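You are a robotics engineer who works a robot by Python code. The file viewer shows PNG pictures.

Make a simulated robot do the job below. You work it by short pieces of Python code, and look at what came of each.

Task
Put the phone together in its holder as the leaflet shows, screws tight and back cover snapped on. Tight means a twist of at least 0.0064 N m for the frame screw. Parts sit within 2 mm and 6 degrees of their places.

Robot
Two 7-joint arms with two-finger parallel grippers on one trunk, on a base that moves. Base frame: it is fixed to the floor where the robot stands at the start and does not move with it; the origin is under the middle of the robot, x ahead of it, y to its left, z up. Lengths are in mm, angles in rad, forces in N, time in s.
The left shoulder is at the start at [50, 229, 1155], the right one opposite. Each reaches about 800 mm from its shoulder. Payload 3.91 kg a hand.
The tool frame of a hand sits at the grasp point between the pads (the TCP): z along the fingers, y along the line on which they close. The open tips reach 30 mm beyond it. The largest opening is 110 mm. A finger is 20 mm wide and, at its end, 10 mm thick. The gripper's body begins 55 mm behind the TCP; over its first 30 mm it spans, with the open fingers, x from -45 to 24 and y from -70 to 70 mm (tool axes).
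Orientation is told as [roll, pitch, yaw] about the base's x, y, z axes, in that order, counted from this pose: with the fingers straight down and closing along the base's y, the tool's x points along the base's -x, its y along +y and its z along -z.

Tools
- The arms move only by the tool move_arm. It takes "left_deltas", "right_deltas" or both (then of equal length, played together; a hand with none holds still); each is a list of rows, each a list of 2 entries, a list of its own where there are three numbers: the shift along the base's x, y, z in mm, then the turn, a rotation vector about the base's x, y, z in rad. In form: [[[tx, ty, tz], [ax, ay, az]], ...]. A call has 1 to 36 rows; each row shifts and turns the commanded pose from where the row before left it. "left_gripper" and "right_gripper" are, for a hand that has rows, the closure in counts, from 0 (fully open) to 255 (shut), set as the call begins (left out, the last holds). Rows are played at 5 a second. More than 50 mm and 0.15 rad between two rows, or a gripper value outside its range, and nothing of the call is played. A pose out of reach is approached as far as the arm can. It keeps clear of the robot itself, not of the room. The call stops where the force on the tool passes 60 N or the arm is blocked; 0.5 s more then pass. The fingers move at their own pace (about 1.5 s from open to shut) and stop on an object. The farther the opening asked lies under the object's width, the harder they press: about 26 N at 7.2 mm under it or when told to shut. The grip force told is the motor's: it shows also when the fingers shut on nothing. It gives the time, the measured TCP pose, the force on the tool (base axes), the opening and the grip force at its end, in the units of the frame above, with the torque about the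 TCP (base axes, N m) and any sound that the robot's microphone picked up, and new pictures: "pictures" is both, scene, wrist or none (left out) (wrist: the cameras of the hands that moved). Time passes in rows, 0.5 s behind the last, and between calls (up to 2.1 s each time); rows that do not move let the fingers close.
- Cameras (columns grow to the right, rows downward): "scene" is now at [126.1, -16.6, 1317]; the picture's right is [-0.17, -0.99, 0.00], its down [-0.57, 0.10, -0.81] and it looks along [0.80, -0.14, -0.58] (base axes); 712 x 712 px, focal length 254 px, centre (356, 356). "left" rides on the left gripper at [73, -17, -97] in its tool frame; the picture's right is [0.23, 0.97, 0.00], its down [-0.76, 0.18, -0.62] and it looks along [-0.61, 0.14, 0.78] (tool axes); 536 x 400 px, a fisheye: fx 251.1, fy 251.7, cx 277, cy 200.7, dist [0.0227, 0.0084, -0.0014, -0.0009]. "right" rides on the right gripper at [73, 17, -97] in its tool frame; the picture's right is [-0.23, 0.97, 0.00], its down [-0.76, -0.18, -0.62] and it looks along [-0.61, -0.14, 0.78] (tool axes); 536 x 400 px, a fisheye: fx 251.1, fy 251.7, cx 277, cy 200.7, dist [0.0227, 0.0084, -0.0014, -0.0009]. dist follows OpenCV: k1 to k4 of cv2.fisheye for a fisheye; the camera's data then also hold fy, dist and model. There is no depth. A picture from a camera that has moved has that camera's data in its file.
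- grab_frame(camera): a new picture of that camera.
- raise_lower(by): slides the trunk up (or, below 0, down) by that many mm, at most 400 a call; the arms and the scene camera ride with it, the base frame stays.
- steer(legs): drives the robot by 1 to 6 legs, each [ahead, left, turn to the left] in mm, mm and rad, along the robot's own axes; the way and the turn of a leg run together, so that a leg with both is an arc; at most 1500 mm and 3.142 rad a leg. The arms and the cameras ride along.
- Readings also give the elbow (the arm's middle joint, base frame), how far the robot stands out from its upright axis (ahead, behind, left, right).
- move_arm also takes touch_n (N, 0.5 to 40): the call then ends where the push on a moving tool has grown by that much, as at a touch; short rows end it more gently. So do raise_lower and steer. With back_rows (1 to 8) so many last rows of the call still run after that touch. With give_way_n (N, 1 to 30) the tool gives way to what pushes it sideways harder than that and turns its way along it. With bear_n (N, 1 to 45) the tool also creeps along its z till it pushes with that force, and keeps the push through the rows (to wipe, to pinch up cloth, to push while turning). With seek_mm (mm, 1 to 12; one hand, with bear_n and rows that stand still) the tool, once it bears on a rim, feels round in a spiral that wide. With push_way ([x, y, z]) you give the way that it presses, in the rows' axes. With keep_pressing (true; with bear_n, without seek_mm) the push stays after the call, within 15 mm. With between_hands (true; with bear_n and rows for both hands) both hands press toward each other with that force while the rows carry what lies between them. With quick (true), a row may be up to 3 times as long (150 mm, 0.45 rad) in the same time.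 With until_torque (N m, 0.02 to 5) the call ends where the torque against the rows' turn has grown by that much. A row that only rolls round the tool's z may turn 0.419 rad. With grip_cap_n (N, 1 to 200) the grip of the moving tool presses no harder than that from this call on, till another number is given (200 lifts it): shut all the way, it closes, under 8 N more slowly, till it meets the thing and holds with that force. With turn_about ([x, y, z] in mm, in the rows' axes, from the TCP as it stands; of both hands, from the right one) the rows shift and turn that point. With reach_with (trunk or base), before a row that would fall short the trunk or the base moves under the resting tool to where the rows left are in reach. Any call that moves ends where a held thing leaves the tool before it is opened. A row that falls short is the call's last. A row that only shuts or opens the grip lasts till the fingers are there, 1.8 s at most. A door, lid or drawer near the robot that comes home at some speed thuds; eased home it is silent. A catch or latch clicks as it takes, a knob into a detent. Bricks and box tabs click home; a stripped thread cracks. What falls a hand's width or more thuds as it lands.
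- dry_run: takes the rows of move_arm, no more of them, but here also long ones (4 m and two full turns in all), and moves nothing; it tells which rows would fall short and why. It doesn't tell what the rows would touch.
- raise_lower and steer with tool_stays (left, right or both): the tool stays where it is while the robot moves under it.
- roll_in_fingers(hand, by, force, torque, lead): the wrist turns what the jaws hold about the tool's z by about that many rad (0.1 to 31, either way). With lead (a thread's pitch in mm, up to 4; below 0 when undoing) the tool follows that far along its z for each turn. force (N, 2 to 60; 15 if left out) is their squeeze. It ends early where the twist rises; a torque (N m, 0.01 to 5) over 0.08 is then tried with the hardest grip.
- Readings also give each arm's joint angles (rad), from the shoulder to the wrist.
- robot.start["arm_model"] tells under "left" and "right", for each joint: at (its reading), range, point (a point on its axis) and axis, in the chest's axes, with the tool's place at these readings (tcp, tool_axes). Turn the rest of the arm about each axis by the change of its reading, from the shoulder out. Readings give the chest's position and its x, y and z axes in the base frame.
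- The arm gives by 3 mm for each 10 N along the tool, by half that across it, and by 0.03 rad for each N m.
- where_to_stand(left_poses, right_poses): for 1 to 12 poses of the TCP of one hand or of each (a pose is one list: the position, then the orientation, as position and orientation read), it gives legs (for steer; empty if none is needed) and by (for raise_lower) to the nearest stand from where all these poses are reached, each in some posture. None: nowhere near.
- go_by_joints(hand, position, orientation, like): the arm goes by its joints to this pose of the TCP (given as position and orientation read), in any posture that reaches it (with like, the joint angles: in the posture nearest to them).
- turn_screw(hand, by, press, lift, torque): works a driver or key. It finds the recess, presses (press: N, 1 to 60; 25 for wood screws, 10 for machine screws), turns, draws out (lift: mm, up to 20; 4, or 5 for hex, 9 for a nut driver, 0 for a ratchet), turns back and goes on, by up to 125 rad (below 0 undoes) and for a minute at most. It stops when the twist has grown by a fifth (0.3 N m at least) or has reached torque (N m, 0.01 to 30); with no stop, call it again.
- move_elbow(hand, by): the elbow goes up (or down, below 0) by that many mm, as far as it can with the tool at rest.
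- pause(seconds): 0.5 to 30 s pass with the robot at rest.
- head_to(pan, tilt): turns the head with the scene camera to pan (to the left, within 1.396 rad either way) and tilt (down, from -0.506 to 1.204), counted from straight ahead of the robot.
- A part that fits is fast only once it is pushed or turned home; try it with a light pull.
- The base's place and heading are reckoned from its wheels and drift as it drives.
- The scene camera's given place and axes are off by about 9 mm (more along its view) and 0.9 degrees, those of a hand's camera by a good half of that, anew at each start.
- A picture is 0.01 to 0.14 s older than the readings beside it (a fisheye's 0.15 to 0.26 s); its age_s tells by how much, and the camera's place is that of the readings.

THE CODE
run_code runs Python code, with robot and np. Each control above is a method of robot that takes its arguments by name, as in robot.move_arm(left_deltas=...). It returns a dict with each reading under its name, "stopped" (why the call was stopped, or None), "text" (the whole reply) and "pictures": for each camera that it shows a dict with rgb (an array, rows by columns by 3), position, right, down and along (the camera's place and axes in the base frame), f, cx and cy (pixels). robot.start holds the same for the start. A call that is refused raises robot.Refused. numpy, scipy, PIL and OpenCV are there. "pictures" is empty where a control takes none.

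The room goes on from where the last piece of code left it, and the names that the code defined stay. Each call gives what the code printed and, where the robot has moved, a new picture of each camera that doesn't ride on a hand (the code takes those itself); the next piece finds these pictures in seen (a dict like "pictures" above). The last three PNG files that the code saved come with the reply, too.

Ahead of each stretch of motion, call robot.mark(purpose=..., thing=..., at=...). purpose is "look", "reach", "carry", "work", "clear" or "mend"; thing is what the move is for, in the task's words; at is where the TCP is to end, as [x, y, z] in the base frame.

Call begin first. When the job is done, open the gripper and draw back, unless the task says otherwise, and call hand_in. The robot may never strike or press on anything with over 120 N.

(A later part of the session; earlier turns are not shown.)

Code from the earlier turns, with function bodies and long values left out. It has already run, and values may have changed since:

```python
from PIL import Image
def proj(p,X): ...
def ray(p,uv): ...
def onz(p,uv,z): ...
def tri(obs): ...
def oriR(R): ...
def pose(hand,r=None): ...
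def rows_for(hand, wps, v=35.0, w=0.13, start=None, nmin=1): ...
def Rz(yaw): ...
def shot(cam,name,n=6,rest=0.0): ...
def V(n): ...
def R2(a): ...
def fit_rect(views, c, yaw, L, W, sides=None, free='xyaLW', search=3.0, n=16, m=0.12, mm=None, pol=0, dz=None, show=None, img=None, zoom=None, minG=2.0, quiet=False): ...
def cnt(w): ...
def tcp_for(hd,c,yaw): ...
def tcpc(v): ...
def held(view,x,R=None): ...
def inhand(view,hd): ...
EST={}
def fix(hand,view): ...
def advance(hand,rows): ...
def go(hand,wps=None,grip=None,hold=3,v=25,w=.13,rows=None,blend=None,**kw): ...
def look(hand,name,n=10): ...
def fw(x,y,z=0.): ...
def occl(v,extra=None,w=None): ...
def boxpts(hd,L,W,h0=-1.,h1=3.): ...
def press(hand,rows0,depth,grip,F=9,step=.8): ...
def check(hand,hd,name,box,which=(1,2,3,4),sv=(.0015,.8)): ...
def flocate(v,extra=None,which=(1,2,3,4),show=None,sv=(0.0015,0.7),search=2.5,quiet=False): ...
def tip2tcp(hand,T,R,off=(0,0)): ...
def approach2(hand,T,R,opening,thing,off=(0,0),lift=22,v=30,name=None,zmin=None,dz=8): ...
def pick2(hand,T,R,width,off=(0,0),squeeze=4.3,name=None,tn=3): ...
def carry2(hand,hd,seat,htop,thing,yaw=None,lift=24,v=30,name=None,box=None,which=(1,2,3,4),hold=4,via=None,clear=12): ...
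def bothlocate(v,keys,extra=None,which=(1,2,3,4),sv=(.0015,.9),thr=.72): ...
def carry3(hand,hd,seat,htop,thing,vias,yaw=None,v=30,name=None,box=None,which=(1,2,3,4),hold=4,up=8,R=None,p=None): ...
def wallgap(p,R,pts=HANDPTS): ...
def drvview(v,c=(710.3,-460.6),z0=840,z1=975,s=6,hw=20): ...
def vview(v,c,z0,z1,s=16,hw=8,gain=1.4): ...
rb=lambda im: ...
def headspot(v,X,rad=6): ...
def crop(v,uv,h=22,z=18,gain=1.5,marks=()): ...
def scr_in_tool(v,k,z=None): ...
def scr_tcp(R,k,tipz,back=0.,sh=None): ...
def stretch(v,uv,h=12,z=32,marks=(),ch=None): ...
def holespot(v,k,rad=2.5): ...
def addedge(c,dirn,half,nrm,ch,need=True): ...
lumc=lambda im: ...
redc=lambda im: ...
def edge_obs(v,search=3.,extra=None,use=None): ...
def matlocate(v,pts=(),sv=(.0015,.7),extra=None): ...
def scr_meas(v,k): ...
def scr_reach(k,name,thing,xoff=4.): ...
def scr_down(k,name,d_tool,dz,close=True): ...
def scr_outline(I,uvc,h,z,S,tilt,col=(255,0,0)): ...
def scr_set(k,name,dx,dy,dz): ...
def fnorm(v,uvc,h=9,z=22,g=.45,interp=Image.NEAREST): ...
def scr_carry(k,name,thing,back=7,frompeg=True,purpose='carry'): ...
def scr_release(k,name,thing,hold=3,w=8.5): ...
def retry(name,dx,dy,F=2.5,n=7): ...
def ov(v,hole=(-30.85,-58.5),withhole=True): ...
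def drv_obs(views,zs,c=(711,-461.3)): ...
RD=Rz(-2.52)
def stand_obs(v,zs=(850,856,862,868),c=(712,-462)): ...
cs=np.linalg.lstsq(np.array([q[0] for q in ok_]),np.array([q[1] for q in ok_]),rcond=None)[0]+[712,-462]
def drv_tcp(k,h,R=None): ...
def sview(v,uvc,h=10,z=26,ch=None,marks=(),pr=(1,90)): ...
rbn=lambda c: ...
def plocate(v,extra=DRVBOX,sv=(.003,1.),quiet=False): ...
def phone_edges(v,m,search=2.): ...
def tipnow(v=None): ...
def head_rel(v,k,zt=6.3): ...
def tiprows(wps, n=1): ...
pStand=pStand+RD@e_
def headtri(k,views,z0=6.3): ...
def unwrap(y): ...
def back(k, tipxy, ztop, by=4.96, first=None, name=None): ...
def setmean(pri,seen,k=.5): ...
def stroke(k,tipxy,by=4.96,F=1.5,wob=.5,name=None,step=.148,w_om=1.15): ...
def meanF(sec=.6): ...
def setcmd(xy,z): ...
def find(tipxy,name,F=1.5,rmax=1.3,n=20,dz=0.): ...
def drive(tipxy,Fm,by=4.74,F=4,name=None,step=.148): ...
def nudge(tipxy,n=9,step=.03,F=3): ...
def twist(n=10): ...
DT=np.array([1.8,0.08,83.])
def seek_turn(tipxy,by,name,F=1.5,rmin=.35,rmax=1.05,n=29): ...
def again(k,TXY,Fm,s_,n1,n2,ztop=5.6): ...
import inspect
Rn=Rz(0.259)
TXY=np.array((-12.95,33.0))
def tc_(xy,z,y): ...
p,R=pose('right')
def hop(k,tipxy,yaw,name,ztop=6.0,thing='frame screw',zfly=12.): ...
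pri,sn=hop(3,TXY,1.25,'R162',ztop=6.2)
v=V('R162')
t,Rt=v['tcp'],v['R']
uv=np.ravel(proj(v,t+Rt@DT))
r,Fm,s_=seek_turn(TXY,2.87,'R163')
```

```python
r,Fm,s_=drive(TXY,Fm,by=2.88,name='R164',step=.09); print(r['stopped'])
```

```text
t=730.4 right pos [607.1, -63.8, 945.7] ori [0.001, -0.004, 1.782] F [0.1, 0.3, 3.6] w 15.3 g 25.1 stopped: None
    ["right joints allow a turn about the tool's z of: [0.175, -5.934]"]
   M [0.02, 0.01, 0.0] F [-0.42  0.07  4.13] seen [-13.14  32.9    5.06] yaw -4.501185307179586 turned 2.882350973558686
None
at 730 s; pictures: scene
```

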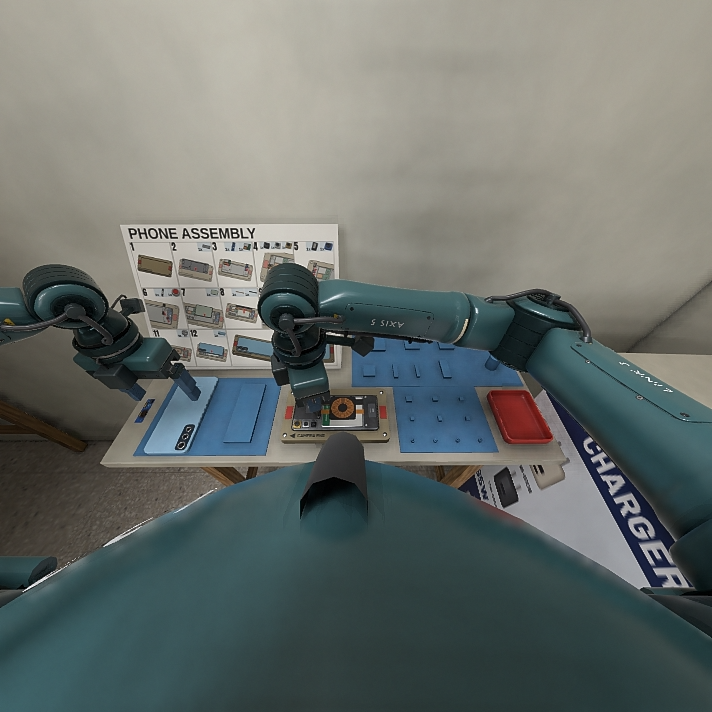

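```python
s_[2]=4.6
Fm,s_=again(3,TXY,Fm,s_,'R165','R166',ztop=5.8)
```

```text
t=734.3 right pos [608.0, -64.5, 946.6] ori [0.004, -0.002, 0.237] F [0.7, 0.0, 1.2] w 15.3 g 25.8 stopped: None
    ["right joints allow a turn about the tool's z of: [4.887, -1.222]"]
    est [608.42 -64.16 948.25] [  0.     0.   238.81] M [0.0, -0.01, 0.0]
   prior [-12.95  33.     6.5 ] seen [-13.56  33.14   5.54]
t=739.6 right pos [608.8, -64.3, 945.1] ori [0.004, -0.002, 0.236] F [-0.8, 0.3, 0.7] w 15.3 g 26.2 stopped: None
    ["right joints allow a turn about the tool's z of: [4.887, -1.222]"]
   F [-0.54  0.01  1.71] seen [-12.64  33.1    4.38] yaw 0.23653142421342732
at 740 s; pictures: scene
```

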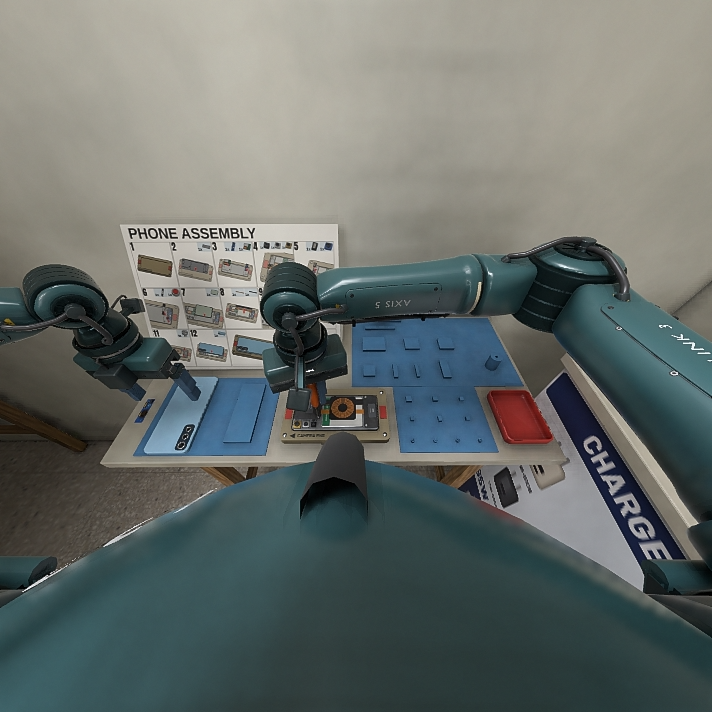

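```python
r,Fm,s_=drive(TXY,Fm,by=4.74,name='R167'); print(r['stopped'])
```

```text
t=747.1 right pos [605.6, -62.5, 944.3] ori [-0.004, -0.003, 1.772] F [1.3, 0.7, 5.1] w 15.3 g 26.0 stopped: None
    ["right joints allow a turn about the tool's z of: [0.175, -5.934]"]
   M [0.02, -0.1, 0.02] F [0.7  0.55 3.81] seen [-13.14  32.9    4.74] yaw -4.511185307179586 turned 4.747716731393013
None
at 747 s; pictures: scene
```

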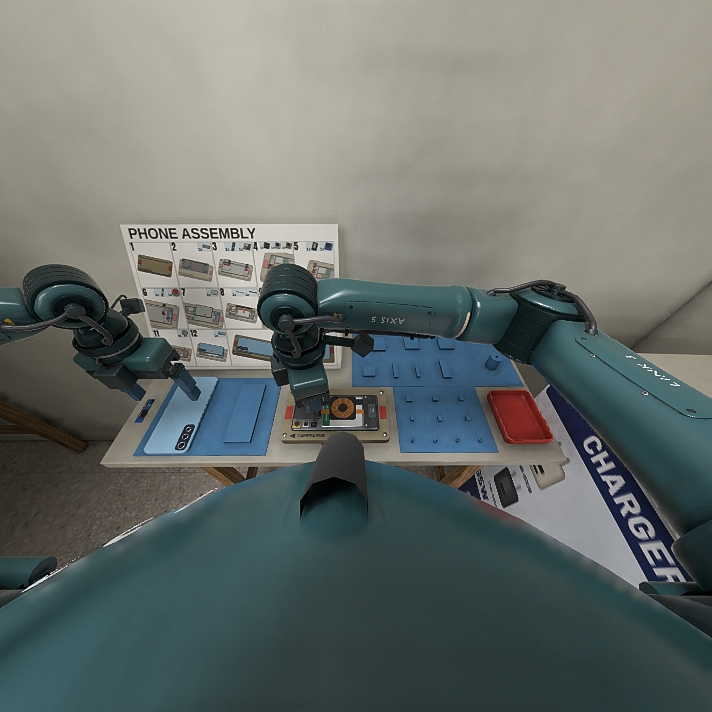

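```python
s_[2]-=.55
Fm,s_=again(3,TXY,Fm,s_,'R168','R169',ztop=5.6)
```

```text
t=751.0 right pos [608.1, -63.2, 947.9] ori [0.004, -0.003, 0.238] F [0.2, -0.1, 0.4] w 15.3 g 26.2 stopped: None
    ["right joints allow a turn about the tool's z of: [4.887, -1.222]"]
    est [608.42 -64.18 948.05] [  0.     0.   228.81] M [0.04, 0.03, 0.03]
   prior [-12.95  33.     6.3 ] seen [-13.09  33.7    5.83]
t=756.2 right pos [608.2, -63.5, 945.8] ori [0.004, -0.003, 0.238] F [-0.5, -0.8, -0.2] w 15.3 g 26.0 stopped: None
    ["right joints allow a turn about the tool's z of: [4.887, -1.222]"]
   F [-0.67  0.33  1.38] seen [-12.65  33.08   4.18] yaw 0.23593644652570145
at 756 s; pictures: scene
```

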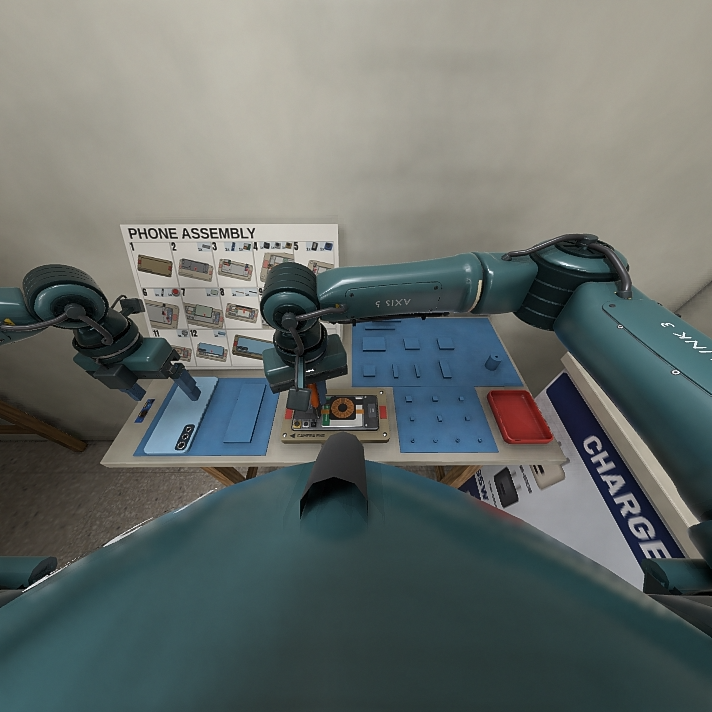

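```python
r,Fm,s_=drive(TXY,Fm,by=4.74,name='R170'); print(r['stopped'])
```

```text
t=763.6 right pos [606.3, -63.2, 945.7] ori [0.0, -0.005, 1.78] F [-0.5, 0.5, 5.4] w 15.3 g 26.1 stopped: None
    ["right joints allow a turn about the tool's z of: [0.175, -5.934]"]
   M [-0.01, 0.01, -0.05] F [0.5  0.5  3.32] seen [-13.16  32.9    4.66] yaw -4.503185307179587 turned 4.739121753705288
None
at 764 s; pictures: scene
```

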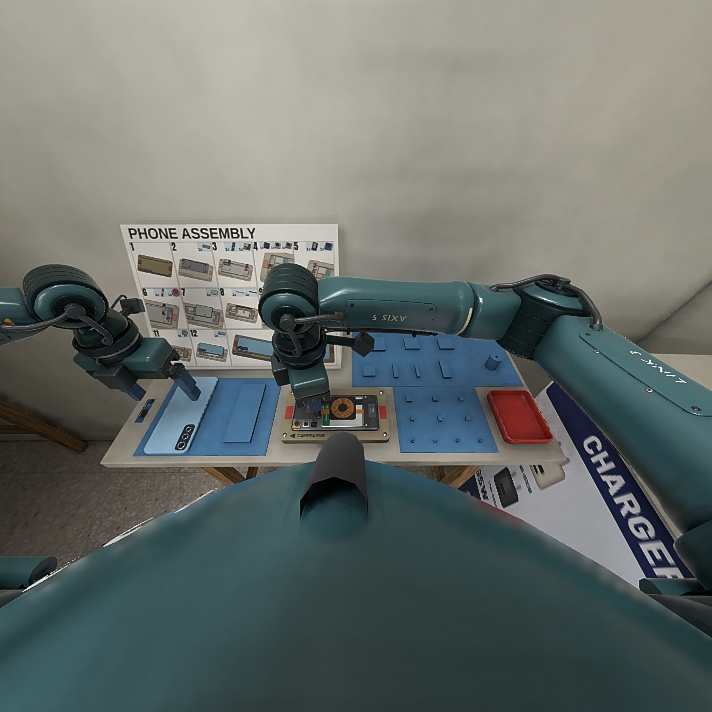

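```python
s_[2]-=.6
Fm,s_=again(3,TXY,Fm,s_,'R171','R172',ztop=5.4)
```

```text
t=767.5 right pos [607.7, -64.8, 945.3] ori [0.003, -0.003, 0.234] F [0.1, -0.3, 1.7] w 15.3 g 26.4 stopped: None
    ["right joints allow a turn about the tool's z of: [4.887, -1.222]"]
    est [608.42 -64.16 947.85] [  0.     0.   236.81] M [-0.02, 0.03, 0.04]
   prior [-12.95  33.     6.1 ] seen [-13.04  32.7    4.99]
t=772.7 right pos [609.1, -64.0, 944.8] ori [0.003, -0.003, 0.234] F [-0.1, 0.1, -0.1] w 15.3 g 26.1 stopped: None
    ["right joints allow a turn about the tool's z of: [4.887, -1.222]"]
   F [0.16 0.33 1.52] seen [-12.69  33.07   3.94] yaw 0.2340725318434851
at 773 s; pictures: scene
```

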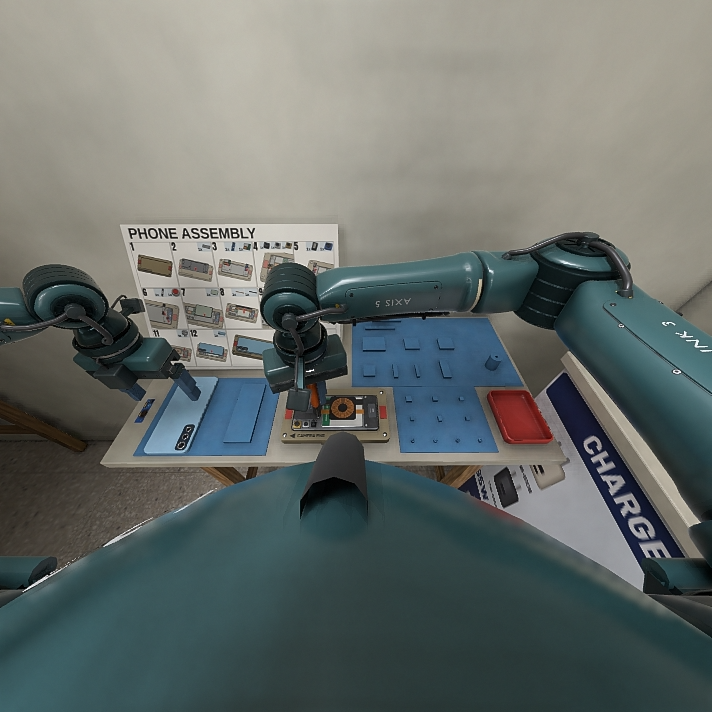

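```python
r,Fm,s_=drive(TXY,Fm,by=2.7,name='R173',step=.085); print(r['stopped'])
if not r['stopped']:
    r,Fm,s_=drive(TXY,Fm,by=2.08,name='R174',step=.065); print(r['stopped'])
print([l for l in r['text'].split('\n') if 'heard' in l])
if r['stopped']: m=twist(10)
```

```text
t=780.1 right pos [604.9, -65.0, 944.8] ori [0.003, 0.0, -2.46] F [0.2, 0.3, 3.1] w 15.3 g 26.1 stopped: None
    ["right joints allow a turn about the tool's z of: [2.094, -3.84]"]
   M [0.0, 0.01, -0.01] F [-0.16  0.03  3.8 ] seen [-12.97  32.94   3.9 ] yaw -2.459999999999999 turned 2.694072531843484
None
t=787.1 right pos [606.9, -62.2, 944.6] ori [-0.002, 0.0, 2.119] F [0.5, -0.1, 1.6] w 15.3 g 25.7 stopped: stopped in row 29 (right hand): the torque grew by the amount asked; the commanded pose is now the measured one
    ["right joints allow a turn about the tool's z of: [0.524, -5.585]", 'stopped in row 29 (right hand): the torque grew by the amount asked; the commanded pose is now the measured one']
   M [0.02, 0.01, 0.03] F [-0.01 -0.09  0.49] seen [-13.01  32.9    4.41] yaw -4.1641853071795865 turned 1.7041853071795874
stopped in row 29 (right hand): the torque grew by the amount asked; the commanded pose is now the measured one
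[]
   twist 0.0310 +- 0.0063 [0.02 0.01 0.01 0.03 0.06 0.02 0.06 0.06 0.   0.04] F [ 0.06 -0.07  0.28]
at 793 s; pictures: scene
```

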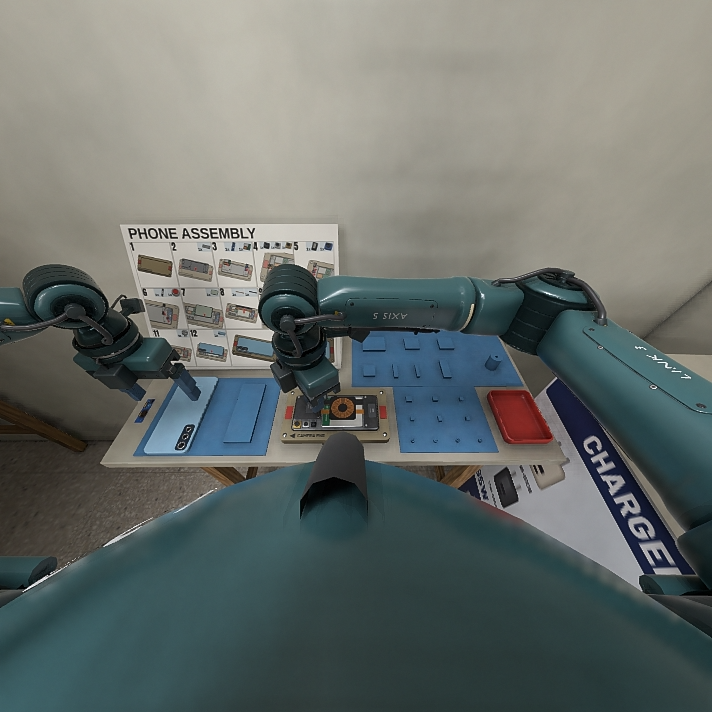

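```python
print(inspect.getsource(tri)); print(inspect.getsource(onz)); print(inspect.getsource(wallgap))
Image.fromarray(V('R174')['rgb']).resize((1072,800),Image.BICUBIC).save('a.png')
Image.fromarray(V('R170')['rgb']).resize((1072,800),Image.BICUBIC).save('b.png')
sc=seen['scene']; print(sc['position'],sc['along'])
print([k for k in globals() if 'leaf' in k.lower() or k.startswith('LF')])
```

```text
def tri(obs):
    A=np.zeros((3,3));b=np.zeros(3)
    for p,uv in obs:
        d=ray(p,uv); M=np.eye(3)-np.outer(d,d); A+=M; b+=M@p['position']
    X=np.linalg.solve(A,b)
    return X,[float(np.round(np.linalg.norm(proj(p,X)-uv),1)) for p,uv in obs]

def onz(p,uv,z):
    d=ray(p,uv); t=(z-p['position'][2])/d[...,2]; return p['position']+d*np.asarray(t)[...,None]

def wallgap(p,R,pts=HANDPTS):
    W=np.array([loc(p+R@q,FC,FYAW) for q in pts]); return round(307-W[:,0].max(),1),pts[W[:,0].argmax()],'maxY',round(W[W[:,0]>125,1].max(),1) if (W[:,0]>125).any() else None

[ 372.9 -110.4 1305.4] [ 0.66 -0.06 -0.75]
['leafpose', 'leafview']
at 793 s; pictures: a.png, b.png
```

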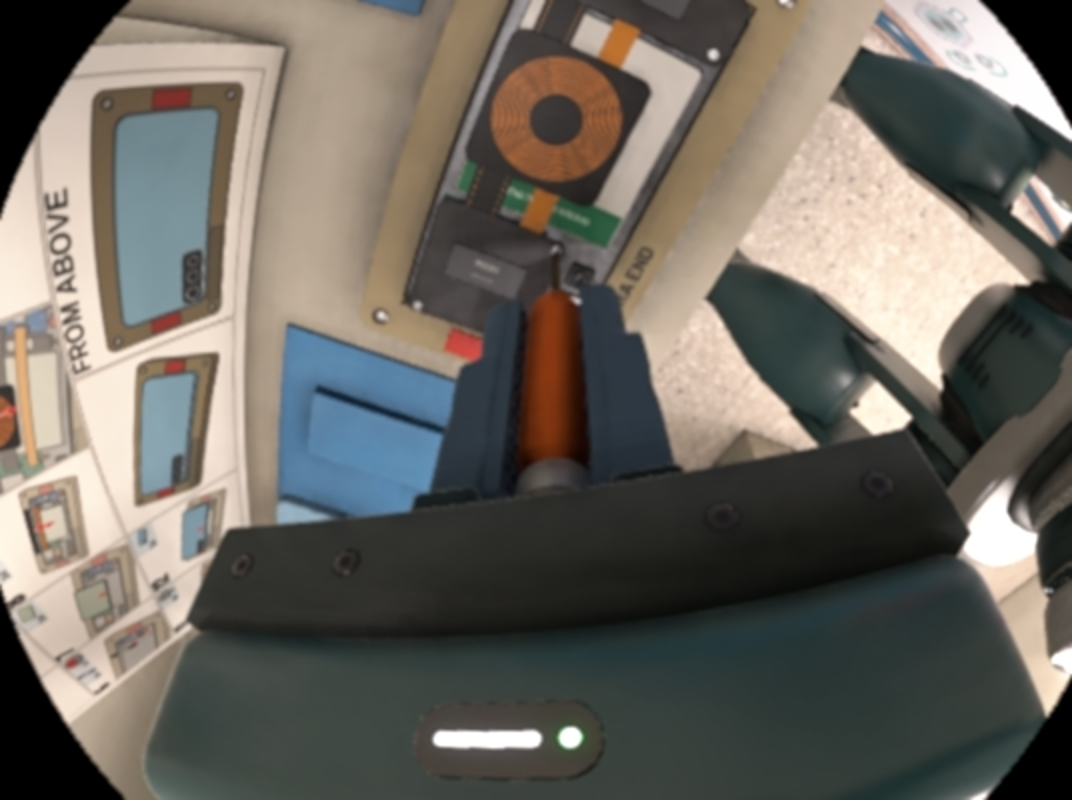

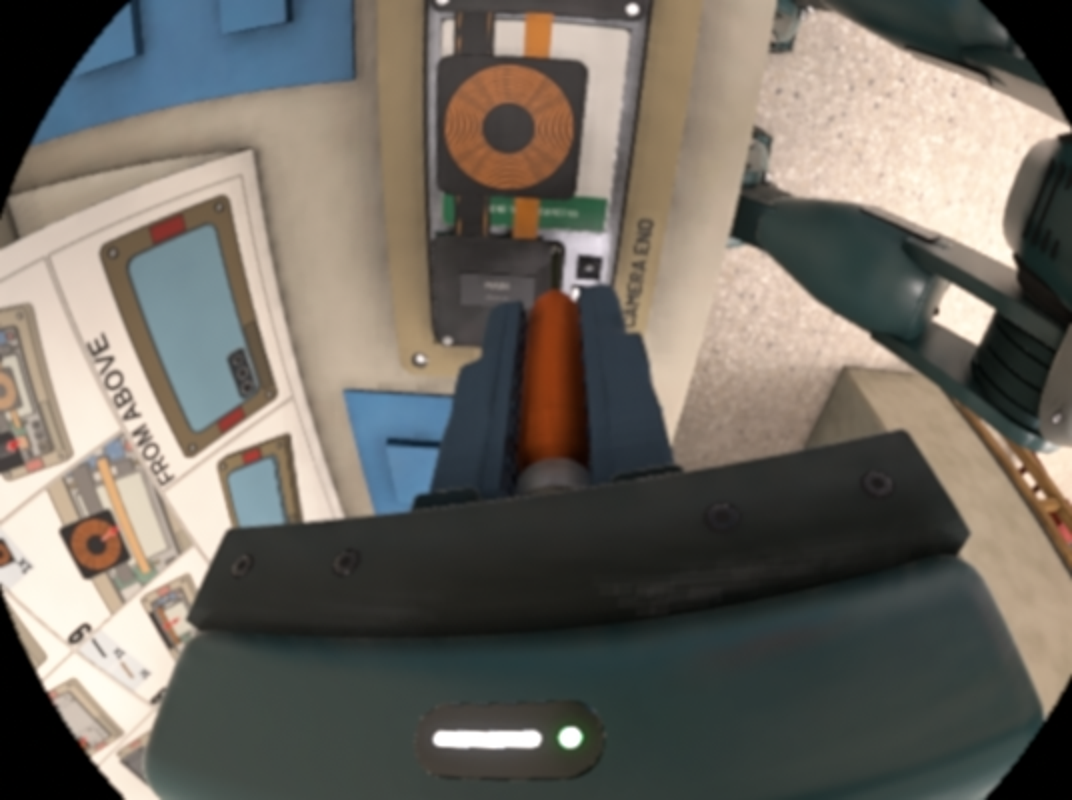

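```python
sc=seen['scene']
# board corners in the scene picture; bottom edge on the table, top edge from the rectangle's width
zb=849
A=onz(sc,np.array([340.5,368.]),zb); B=onz(sc,np.array([150.,367.]),zb); print('bottom',A,B)
e=(B-A)/np.linalg.norm(B-A)
for uv,P0 in (((338.5,223.5),A),):
    d=ray(sc,np.array(uv)); t=((P0-sc['position'])@e)/(d@e); print('top-right by perpendicularity (ill-posed)',sc['position']+t*d)
# width method
d1=ray(sc,np.array([338.5,223.5])); d2=ray(sc,np.array([120.,224.]))
for z in (1000,1050,1100,1150):
    p1=onz(sc,np.array([338.5,223.5]),z); p2=onz(sc,np.array([120.,224.]),z); print(z,p1,p2,np.linalg.norm(p1-p2),np.linalg.norm(A-B))
```

```text
bottom [ 738.65 -110.42  849.  ] [784.27 325.97 849.  ]
top-right by perpendicularity (ill-posed) [ 900.25 -127.31 1101.39]
1000 [1162.33 -135.71 1000.  ] [1221.21  503.84 1000.  ] 642.2584806802129 438.7632286172667
1050 [1033.09 -131.57 1050.  ] [1082.33  403.28 1050.  ] 537.1081072879056 438.7632286172667
1100 [ 903.84 -127.42 1100.  ] [ 943.44  302.71 1100.  ] 431.9577338955983 438.7632286172667
1150 [ 774.59 -123.28 1150.  ] [ 804.56  202.15 1150.  ] 326.80736050329114 438.7632286172667
at 793 s; pictures: none, as the robot has not moved
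```

```python
Rn=Rz(-4.164); EST['right']=[fw(-12.95,32.95,4.0)-Rn@DT,Rn]
TXY=np.array((30.55,76.6))
pri,sn=hop(4,TXY,1.25,'R175',ztop=6.2)
v=V('R175'); t,Rt=v['tcp'],v['R']; uv=np.ravel(proj(v,t+Rt@DT))
crop('R175',uv,h=24,z=16,gain=1.7,marks=[uv,np.ravel(proj(v,fw(TXY[0],TXY[1],5.75)))]).save('a.png')
```

```text
21 rows
t=797.7 right pos [653.4, -23.8, 948.4] ori [0.001, -0.004, 1.251] F [-0.6, 0.0, -1.3] w 15.3 g 25.9 stopped: None
    ["right joints allow a turn about the tool's z of: [5.934, 0.0]"]
    est [654.24 -22.96 949.15] [   0.    0. 1250.] M [0.02, 0.02, 0.01]
   prior [30.55 76.6   7.4 ] seen [29.97 76.19  7.08] ori [  -1.41   -1.15 1250.48]
at 798 s; pictures: scene, a.png
```

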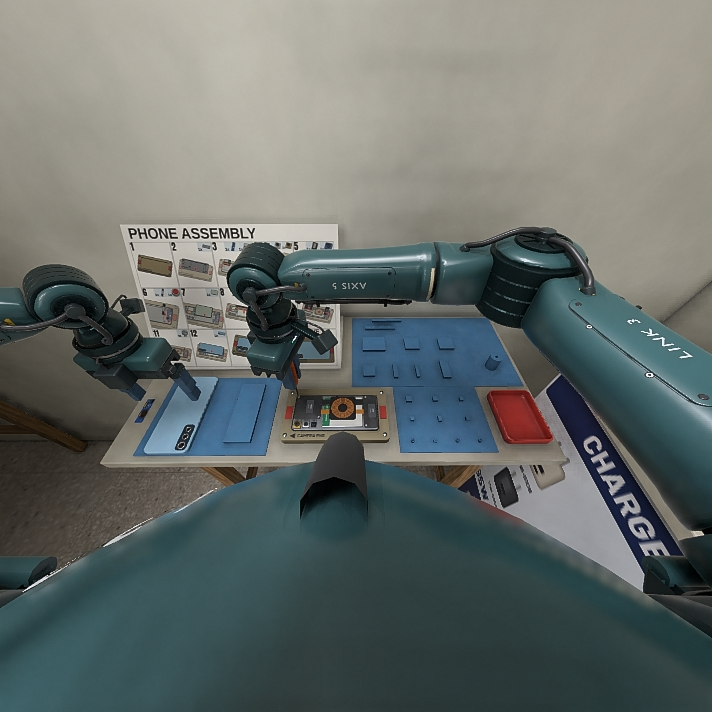

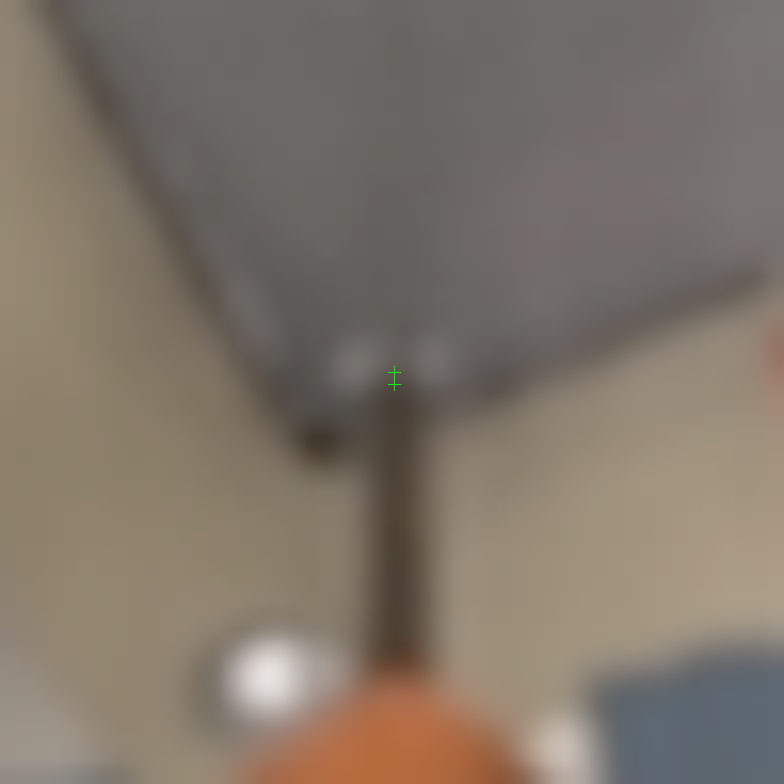

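```python
setmean(pri,sn,.7)
r,Fm,s_=seek_turn(TXY,2.87,'R176'); print(r['stopped'])
```

```text
t=805.1 right pos [654.7, -26.4, 946.8] ori [0.002, -0.005, -1.619] F [0.7, -0.3, 1.9] w 15.3 g 26.4 stopped: None
    ["right joints allow a turn about the tool's z of: [3.142, -2.793]"]
   M [0.01, -0.01, 0.0] F [0.19 0.24 1.41] seen [30.9  76.32  5.19] yaw -1.6195216910739871
None
at 805 s; pictures: scene
```

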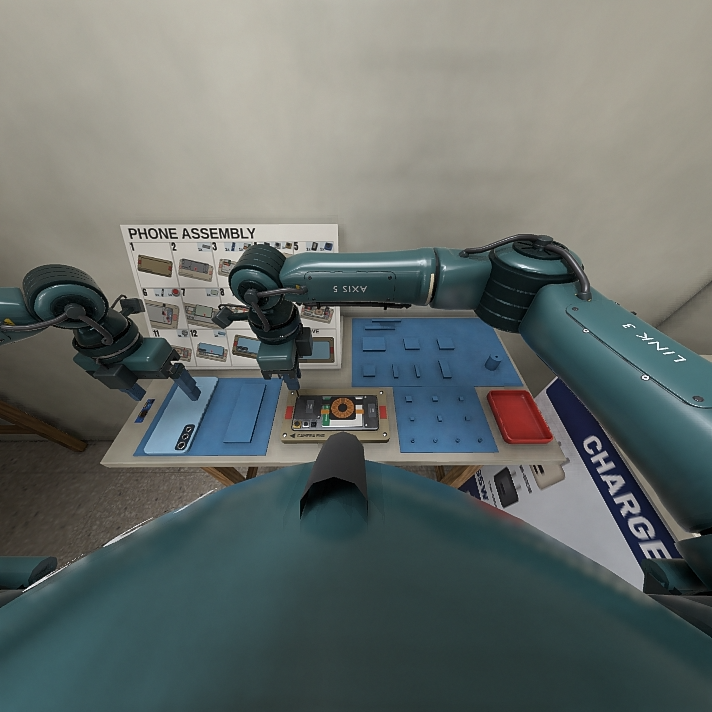

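```python
r,Fm,s_=drive(TXY,Fm,by=2.88,name='R177',step=.09); print(r['stopped'])
```

```text
t=812.5 right pos [653.7, -22.0, 945.6] ori [-0.004, 0.001, 1.778] F [0.3, -0.4, 2.8] w 15.3 g 26.1 stopped: None
    ["right joints allow a turn about the tool's z of: [0.175, -5.76]"]
   M [-0.03, -0.03, 0.01] F [ 0.36 -0.53  3.36] seen [30.73 76.55  4.47] yaw -4.505185307179587 turned 2.8856636161055995
None
at 813 s; pictures: scene
```

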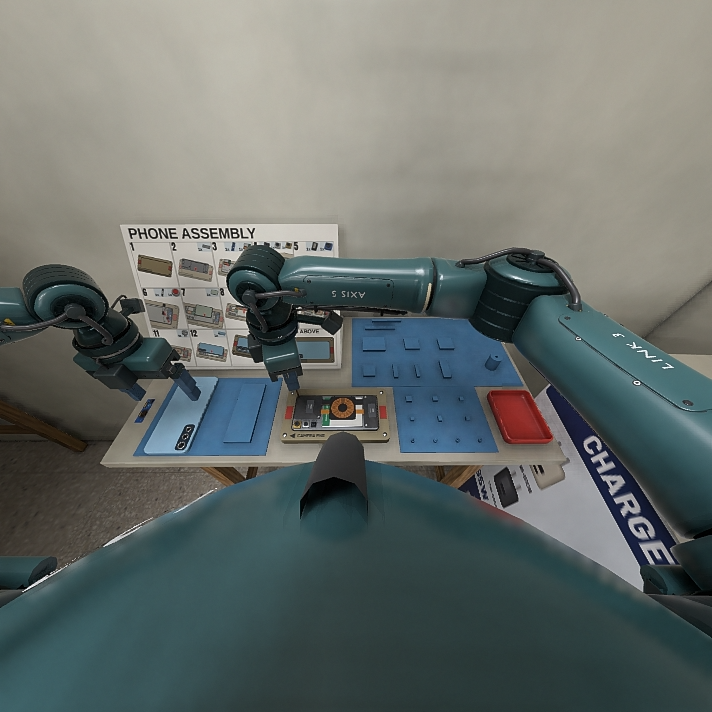

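```python
TXY=np.array((30.7,76.5))
Fm,s_=again(4,TXY,Fm,s_,'R178','R179',ztop=5.9)
```

```text
t=816.4 right pos [655.9, -25.3, 947.9] ori [-0.002, -0.004, 0.236] F [0.1, 1.1, -0.2] w 15.3 g 26.4 stopped: None
    ["right joints allow a turn about the tool's z of: [4.887, -1.047]"]
    est [655.51 -24.41 948.35] [  0.     0.   234.81] M [-0.03, 0.01, 0.02]
   prior [30.7 76.5  6.6] seen [31.36 75.51  5.64]
t=821.6 right pos [655.7, -24.8, 945.1] ori [0.0, -0.004, 0.236] F [-0.3, -0.6, 2.5] w 15.3 g 26.0 stopped: None
    ["right joints allow a turn about the tool's z of: [4.887, -1.047]"]
   F [-0.25  0.59  0.89] seen [30.85 76.38  4.16] yaw 0.23465246410458374
at 822 s; pictures: scene
```

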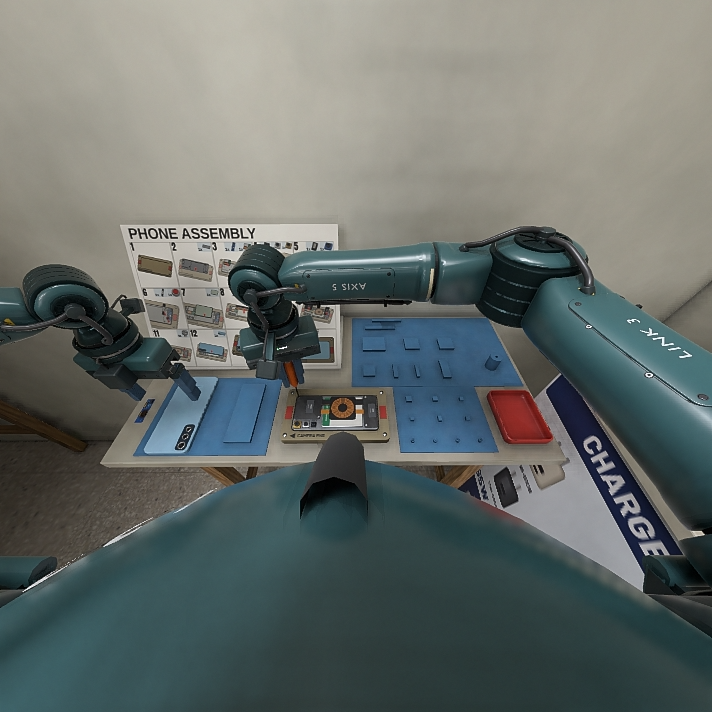

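```python
r,Fm,s_=drive(TXY,Fm,by=4.74,name='R180'); print(r['stopped'])
if not r['stopped'] and np.hypot(*(s_[:2]-TXY))<.7 and s_[2]<4.7:
    Fm,s_=again(4,TXY,Fm,s_,'R181','R182',ztop=5.7)
```

```text
t=829.0 right pos [653.2, -23.4, 944.3] ori [-0.001, -0.003, 1.776] F [-0.8, 0.1, 4.2] w 15.3 g 25.9 stopped: None
    ["right joints allow a turn about the tool's z of: [0.175, -5.76]"]
   M [-0.03, 0.01, -0.02] F [ 0.49 -0.25  3.54] seen [30.74 76.54  4.58] yaw -4.507185307179586 turned 4.74183777128417
None
t=832.9 right pos [655.0, -24.6, 945.4] ori [0.0, -0.004, 0.235] F [0.2, -0.4, 0.3] w 15.3 g 26.0 stopped: None
    ["right joints allow a turn about the tool's z of: [4.887, -1.047]"]
    est [655.51 -24.42 948.15] [  0.     0.   232.81] M [0.05, 0.0, -0.02]
   prior [30.7 76.5  6.4] seen [30.88 76.29  5.1 ]
t=838.1 right pos [654.6, -25.5, 945.9] ori [-0.001, -0.004, 0.233] F [0.7, 0.3, 2.5] w 15.3 g 26.1 stopped: None
    ["right joints allow a turn about the tool's z of: [4.887, -1.047]"]
   F [-0.83  0.41  1.1 ] seen [30.87 76.35  3.9 ] yaw 0.23461986266593104
at 838 s; pictures: scene
```

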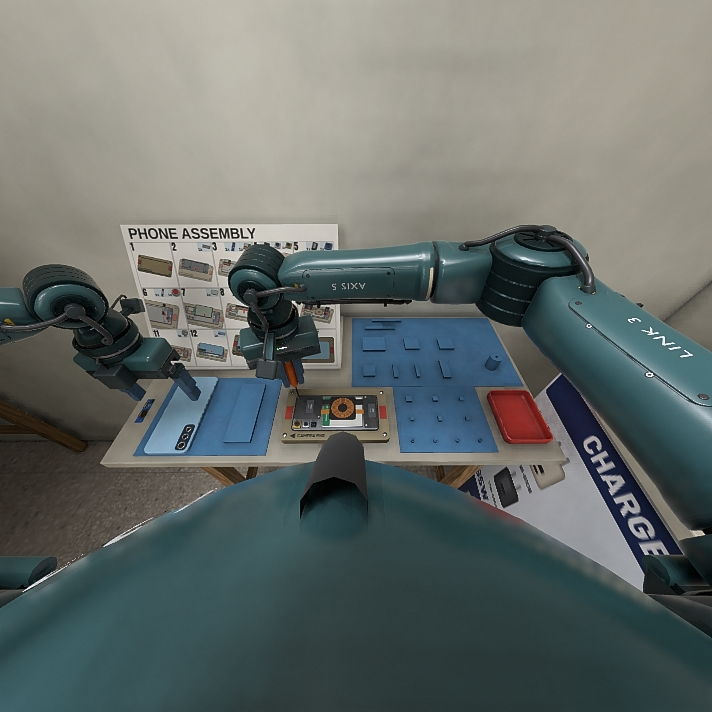

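```python
r,Fm,s_=drive(TXY,Fm,by=4.74,name='R183'); print(r['stopped'])
if not r['stopped'] and np.hypot(*(s_[:2]-TXY))<.7 and s_[2]<4.7:
    s_[2]-=.3
    Fm,s_=again(4,TXY,Fm,s_,'R184','R185',ztop=5.5)
```

```text
t=845.5 right pos [653.7, -22.7, 944.3] ori [-0.006, -0.001, 1.776] F [0.6, 0.2, 3.1] w 15.3 g 25.3 stopped: None
    ["right joints allow a turn about the tool's z of: [0.175, -5.76]"]
   M [-0.03, -0.02, -0.01] F [0.26 0.43 2.97] seen [30.77 76.51  3.77] yaw -4.507185307179586 turned 4.7418051698455175
None
t=849.4 right pos [655.3, -23.4, 946.3] ori [-0.004, -0.001, 0.235] F [-0.3, -0.3, 1.0] w 15.3 g 25.8 stopped: None
    ["right joints allow a turn about the tool's z of: [4.887, -1.047]"]
    est [655.51 -24.42 947.95] [  0.     0.   232.81] M [0.04, 0.01, 0.0]
   prior [30.7 76.5  6.2] seen [30.26 76.59  5.41]
t=854.6 right pos [656.1, -23.5, 944.9] ori [-0.002, -0.002, 0.236] F [-0.5, 0.4, 1.6] w 15.3 g 25.8 stopped: None
    ["right joints allow a turn about the tool's z of: [4.887, -1.047]"]
   F [-0.57  0.    1.4 ] seen [30.85 76.43  3.77] yaw 0.23434378502762154
at 855 s; pictures: scene
```

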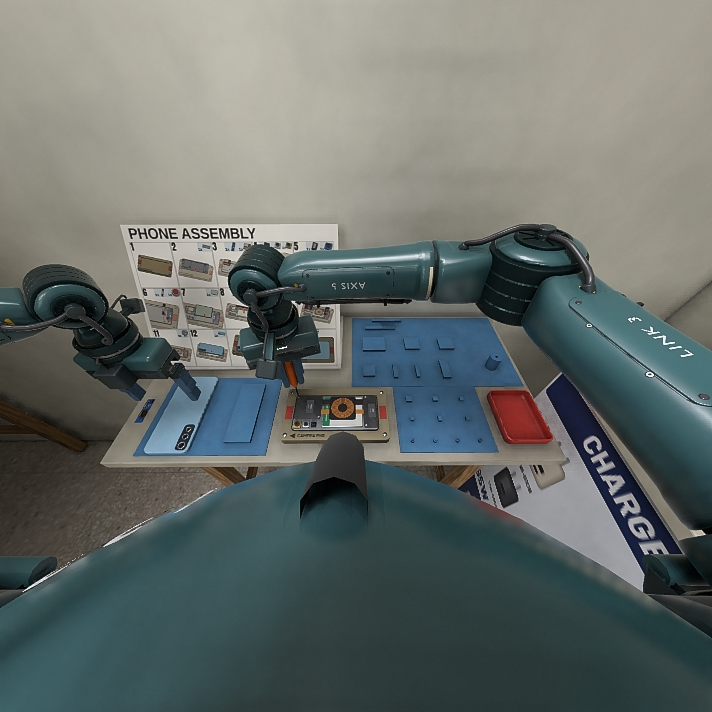

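```python
r,Fm,s_=drive(TXY,Fm,by=2.7,name='R186',step=.085); print(r['stopped'])
if not r['stopped']:
    r,Fm,s_=drive(TXY,Fm,by=2.12,name='R187',step=.067); print(r['stopped'])
print([l for l in r['text'].split('\n') if 'heard' in l])
if r['stopped']: m=twist(10)
```

```text
t=862.1 right pos [652.7, -25.5, 945.5] ori [-0.001, 0.001, -2.459] F [-0.4, 0.4, 5.0] w 15.3 g 25.7 stopped: None
    ["right joints allow a turn about the tool's z of: [2.269, -3.665]"]
   M [0.04, 0.02, 0.01] F [-0.34  0.61  3.43] seen [30.56 76.19  3.68] yaw -2.4589999999999996 turned 2.693343785027621
None
t=869.0 right pos [653.2, -23.2, 944.3] ori [-0.001, 0.003, 1.857] F [1.2, 0.4, -0.3] w 15.3 g 26.0 stopped: stopped in row 32 (right hand): the torque grew by the amount asked; the commanded pose is now the measured one
    ["right joints allow a turn about the tool's z of: [0.349, -5.585]", 'stopped in row 32 (right hand): the torque grew by the amount asked; the commanded pose is now the measured one']
   M [-0.05, -0.01, 0.01] F [ 0.23 -0.34  0.37] seen [30.68 76.58  3.86] yaw -4.426185307179586 turned 1.9671853071795864
stopped in row 32 (right hand): the torque grew by the amount asked; the commanded pose is now the measured one
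[]
   twist 0.0211 +- 0.0063 [ 0.03  0.02  0.04  0.06  0.02 -0.03  0.03  0.03  0.    0.01] F [-0.02 -0.17  0.09]
at 875 s; pictures: scene
```

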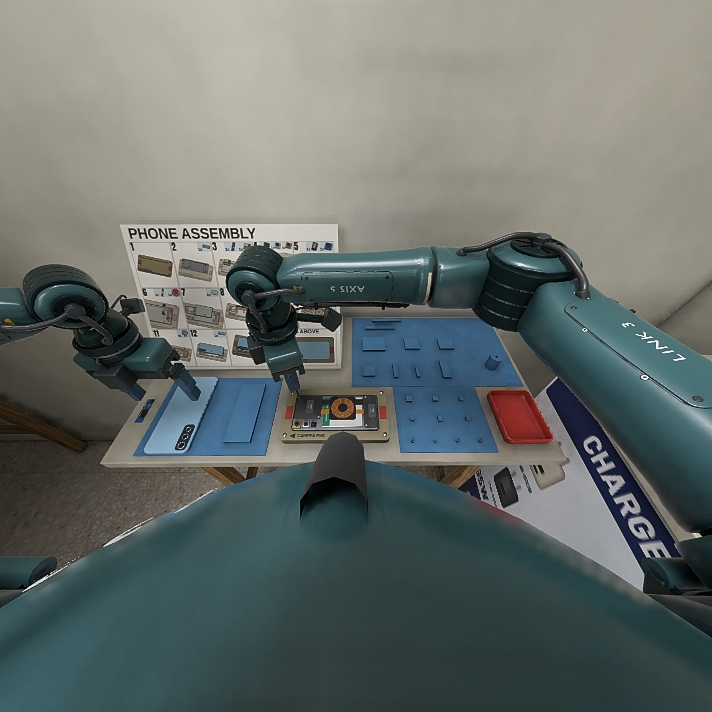

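```python
m2=twist(10); print((m+m2)/2)
print(cs,pStand,oriR(RD))
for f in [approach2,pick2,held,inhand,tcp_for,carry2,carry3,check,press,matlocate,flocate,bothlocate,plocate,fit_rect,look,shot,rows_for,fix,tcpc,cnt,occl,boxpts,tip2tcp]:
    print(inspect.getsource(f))
```

```text
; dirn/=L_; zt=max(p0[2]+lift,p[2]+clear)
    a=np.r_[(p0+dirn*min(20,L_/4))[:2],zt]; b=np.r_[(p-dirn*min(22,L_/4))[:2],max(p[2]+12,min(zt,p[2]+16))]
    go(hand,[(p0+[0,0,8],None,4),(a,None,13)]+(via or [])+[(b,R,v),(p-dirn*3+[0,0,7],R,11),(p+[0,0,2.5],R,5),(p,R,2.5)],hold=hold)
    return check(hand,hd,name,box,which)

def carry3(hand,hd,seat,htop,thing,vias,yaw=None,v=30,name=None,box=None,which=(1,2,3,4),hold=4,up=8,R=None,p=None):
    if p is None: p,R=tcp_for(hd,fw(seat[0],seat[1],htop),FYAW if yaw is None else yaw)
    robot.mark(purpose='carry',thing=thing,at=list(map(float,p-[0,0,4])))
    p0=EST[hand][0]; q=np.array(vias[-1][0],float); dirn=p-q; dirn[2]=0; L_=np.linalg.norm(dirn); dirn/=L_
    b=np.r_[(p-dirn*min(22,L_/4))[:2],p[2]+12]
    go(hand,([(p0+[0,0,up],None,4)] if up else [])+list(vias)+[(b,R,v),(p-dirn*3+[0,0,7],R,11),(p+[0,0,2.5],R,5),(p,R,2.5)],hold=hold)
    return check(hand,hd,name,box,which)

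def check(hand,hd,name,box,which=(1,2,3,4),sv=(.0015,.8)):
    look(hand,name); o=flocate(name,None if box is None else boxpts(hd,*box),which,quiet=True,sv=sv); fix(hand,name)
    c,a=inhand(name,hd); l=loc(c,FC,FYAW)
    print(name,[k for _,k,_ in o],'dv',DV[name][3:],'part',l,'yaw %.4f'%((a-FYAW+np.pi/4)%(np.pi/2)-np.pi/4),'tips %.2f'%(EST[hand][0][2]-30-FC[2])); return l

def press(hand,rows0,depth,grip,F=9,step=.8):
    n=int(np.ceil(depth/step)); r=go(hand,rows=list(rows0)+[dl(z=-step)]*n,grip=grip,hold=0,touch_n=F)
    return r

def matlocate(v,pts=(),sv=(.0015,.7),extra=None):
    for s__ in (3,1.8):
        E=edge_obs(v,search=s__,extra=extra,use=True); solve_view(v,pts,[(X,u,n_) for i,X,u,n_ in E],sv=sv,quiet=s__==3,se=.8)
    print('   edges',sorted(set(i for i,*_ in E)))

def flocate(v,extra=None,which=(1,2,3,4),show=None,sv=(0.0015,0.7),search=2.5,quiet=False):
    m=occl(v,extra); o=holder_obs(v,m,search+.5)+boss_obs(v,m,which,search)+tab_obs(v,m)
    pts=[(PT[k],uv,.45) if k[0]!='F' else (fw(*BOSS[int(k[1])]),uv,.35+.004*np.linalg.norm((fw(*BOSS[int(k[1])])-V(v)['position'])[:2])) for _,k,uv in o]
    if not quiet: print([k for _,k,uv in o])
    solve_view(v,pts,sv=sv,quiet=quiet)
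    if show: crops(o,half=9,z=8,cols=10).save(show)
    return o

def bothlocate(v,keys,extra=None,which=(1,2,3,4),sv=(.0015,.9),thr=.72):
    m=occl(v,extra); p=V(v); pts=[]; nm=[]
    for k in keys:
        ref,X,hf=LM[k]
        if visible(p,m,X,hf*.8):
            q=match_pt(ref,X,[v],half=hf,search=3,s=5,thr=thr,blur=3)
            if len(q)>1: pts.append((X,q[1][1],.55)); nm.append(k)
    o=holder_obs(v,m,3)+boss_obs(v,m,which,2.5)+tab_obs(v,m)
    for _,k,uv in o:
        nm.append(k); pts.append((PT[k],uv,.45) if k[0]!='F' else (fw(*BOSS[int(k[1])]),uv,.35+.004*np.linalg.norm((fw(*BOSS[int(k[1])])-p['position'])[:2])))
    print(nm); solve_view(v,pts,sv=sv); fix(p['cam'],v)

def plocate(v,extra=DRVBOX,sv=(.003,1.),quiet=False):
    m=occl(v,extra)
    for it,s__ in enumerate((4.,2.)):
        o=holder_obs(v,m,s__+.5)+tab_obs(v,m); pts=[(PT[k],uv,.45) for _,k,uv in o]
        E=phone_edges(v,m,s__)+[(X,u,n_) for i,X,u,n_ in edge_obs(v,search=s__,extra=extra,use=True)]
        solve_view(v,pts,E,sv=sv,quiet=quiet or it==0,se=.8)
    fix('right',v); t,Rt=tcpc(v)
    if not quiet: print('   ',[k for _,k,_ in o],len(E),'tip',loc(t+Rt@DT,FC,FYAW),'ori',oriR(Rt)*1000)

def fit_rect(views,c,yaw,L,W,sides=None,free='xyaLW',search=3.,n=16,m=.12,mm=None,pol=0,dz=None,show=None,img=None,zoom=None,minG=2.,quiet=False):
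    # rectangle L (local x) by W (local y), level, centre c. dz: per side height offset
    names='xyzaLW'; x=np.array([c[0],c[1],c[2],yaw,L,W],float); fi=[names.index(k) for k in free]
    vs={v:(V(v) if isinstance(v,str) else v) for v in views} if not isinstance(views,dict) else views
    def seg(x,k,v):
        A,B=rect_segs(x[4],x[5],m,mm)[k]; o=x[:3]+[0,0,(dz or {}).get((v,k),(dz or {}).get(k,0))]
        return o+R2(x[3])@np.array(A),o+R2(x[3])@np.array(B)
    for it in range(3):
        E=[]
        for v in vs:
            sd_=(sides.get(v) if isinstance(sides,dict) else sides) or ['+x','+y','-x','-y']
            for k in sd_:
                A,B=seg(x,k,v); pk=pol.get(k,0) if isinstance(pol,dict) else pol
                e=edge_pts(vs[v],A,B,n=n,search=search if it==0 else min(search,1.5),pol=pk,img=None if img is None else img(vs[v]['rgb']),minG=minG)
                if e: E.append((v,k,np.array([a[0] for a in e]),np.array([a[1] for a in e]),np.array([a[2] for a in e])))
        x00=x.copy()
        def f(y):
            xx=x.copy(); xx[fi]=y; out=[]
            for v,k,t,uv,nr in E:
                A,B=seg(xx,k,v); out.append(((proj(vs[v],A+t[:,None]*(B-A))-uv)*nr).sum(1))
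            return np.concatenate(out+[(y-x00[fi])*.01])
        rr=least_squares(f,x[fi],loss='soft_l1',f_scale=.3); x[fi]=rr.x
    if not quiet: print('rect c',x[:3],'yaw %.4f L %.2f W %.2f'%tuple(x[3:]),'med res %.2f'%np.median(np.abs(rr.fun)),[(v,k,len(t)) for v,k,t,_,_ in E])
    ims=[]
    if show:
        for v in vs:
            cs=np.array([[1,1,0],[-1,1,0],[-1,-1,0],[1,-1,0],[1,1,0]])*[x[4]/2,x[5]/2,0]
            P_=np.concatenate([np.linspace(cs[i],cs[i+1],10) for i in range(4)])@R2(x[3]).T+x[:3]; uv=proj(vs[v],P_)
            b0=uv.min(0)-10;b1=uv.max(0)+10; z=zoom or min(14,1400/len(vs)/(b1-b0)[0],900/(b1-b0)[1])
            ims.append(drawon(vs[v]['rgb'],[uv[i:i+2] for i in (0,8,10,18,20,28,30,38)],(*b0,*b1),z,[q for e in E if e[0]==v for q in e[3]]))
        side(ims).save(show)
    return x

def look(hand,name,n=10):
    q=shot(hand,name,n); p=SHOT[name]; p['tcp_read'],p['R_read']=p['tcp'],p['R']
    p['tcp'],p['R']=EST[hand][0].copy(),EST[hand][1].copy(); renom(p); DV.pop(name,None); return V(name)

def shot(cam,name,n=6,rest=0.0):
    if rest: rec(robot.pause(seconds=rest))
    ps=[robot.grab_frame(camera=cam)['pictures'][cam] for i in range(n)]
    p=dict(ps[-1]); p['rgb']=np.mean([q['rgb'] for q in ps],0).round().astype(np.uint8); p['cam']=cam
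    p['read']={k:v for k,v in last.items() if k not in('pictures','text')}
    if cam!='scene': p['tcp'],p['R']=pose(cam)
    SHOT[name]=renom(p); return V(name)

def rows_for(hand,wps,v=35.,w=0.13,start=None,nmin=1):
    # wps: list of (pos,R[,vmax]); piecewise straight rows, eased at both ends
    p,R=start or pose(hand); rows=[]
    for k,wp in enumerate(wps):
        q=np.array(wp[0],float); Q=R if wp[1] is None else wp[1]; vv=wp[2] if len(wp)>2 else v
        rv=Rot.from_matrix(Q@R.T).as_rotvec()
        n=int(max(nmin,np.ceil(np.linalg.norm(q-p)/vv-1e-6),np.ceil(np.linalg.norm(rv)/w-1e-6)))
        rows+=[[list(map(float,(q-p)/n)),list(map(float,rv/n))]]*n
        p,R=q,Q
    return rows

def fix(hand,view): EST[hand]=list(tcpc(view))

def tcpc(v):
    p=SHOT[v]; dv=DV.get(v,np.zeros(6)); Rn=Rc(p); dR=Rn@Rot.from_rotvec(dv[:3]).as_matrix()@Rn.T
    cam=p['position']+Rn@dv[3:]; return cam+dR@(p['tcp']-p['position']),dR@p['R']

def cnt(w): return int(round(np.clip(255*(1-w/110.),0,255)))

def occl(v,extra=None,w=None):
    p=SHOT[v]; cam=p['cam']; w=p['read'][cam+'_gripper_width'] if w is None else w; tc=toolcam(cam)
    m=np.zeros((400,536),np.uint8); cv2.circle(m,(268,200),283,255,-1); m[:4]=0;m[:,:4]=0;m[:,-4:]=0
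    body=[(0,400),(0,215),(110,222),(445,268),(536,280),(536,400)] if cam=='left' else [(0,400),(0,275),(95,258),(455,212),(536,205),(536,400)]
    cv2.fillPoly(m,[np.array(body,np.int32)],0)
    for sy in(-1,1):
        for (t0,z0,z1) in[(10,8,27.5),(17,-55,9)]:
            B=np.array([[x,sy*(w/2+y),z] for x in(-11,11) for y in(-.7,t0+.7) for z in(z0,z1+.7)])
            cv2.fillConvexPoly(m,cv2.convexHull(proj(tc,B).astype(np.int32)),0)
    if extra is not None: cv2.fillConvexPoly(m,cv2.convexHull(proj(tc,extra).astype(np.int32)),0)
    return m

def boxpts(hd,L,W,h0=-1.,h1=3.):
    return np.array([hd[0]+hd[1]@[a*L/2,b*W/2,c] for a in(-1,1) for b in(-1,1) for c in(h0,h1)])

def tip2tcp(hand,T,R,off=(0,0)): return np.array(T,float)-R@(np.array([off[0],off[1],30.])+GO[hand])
at 880 s; pictures: scene
```

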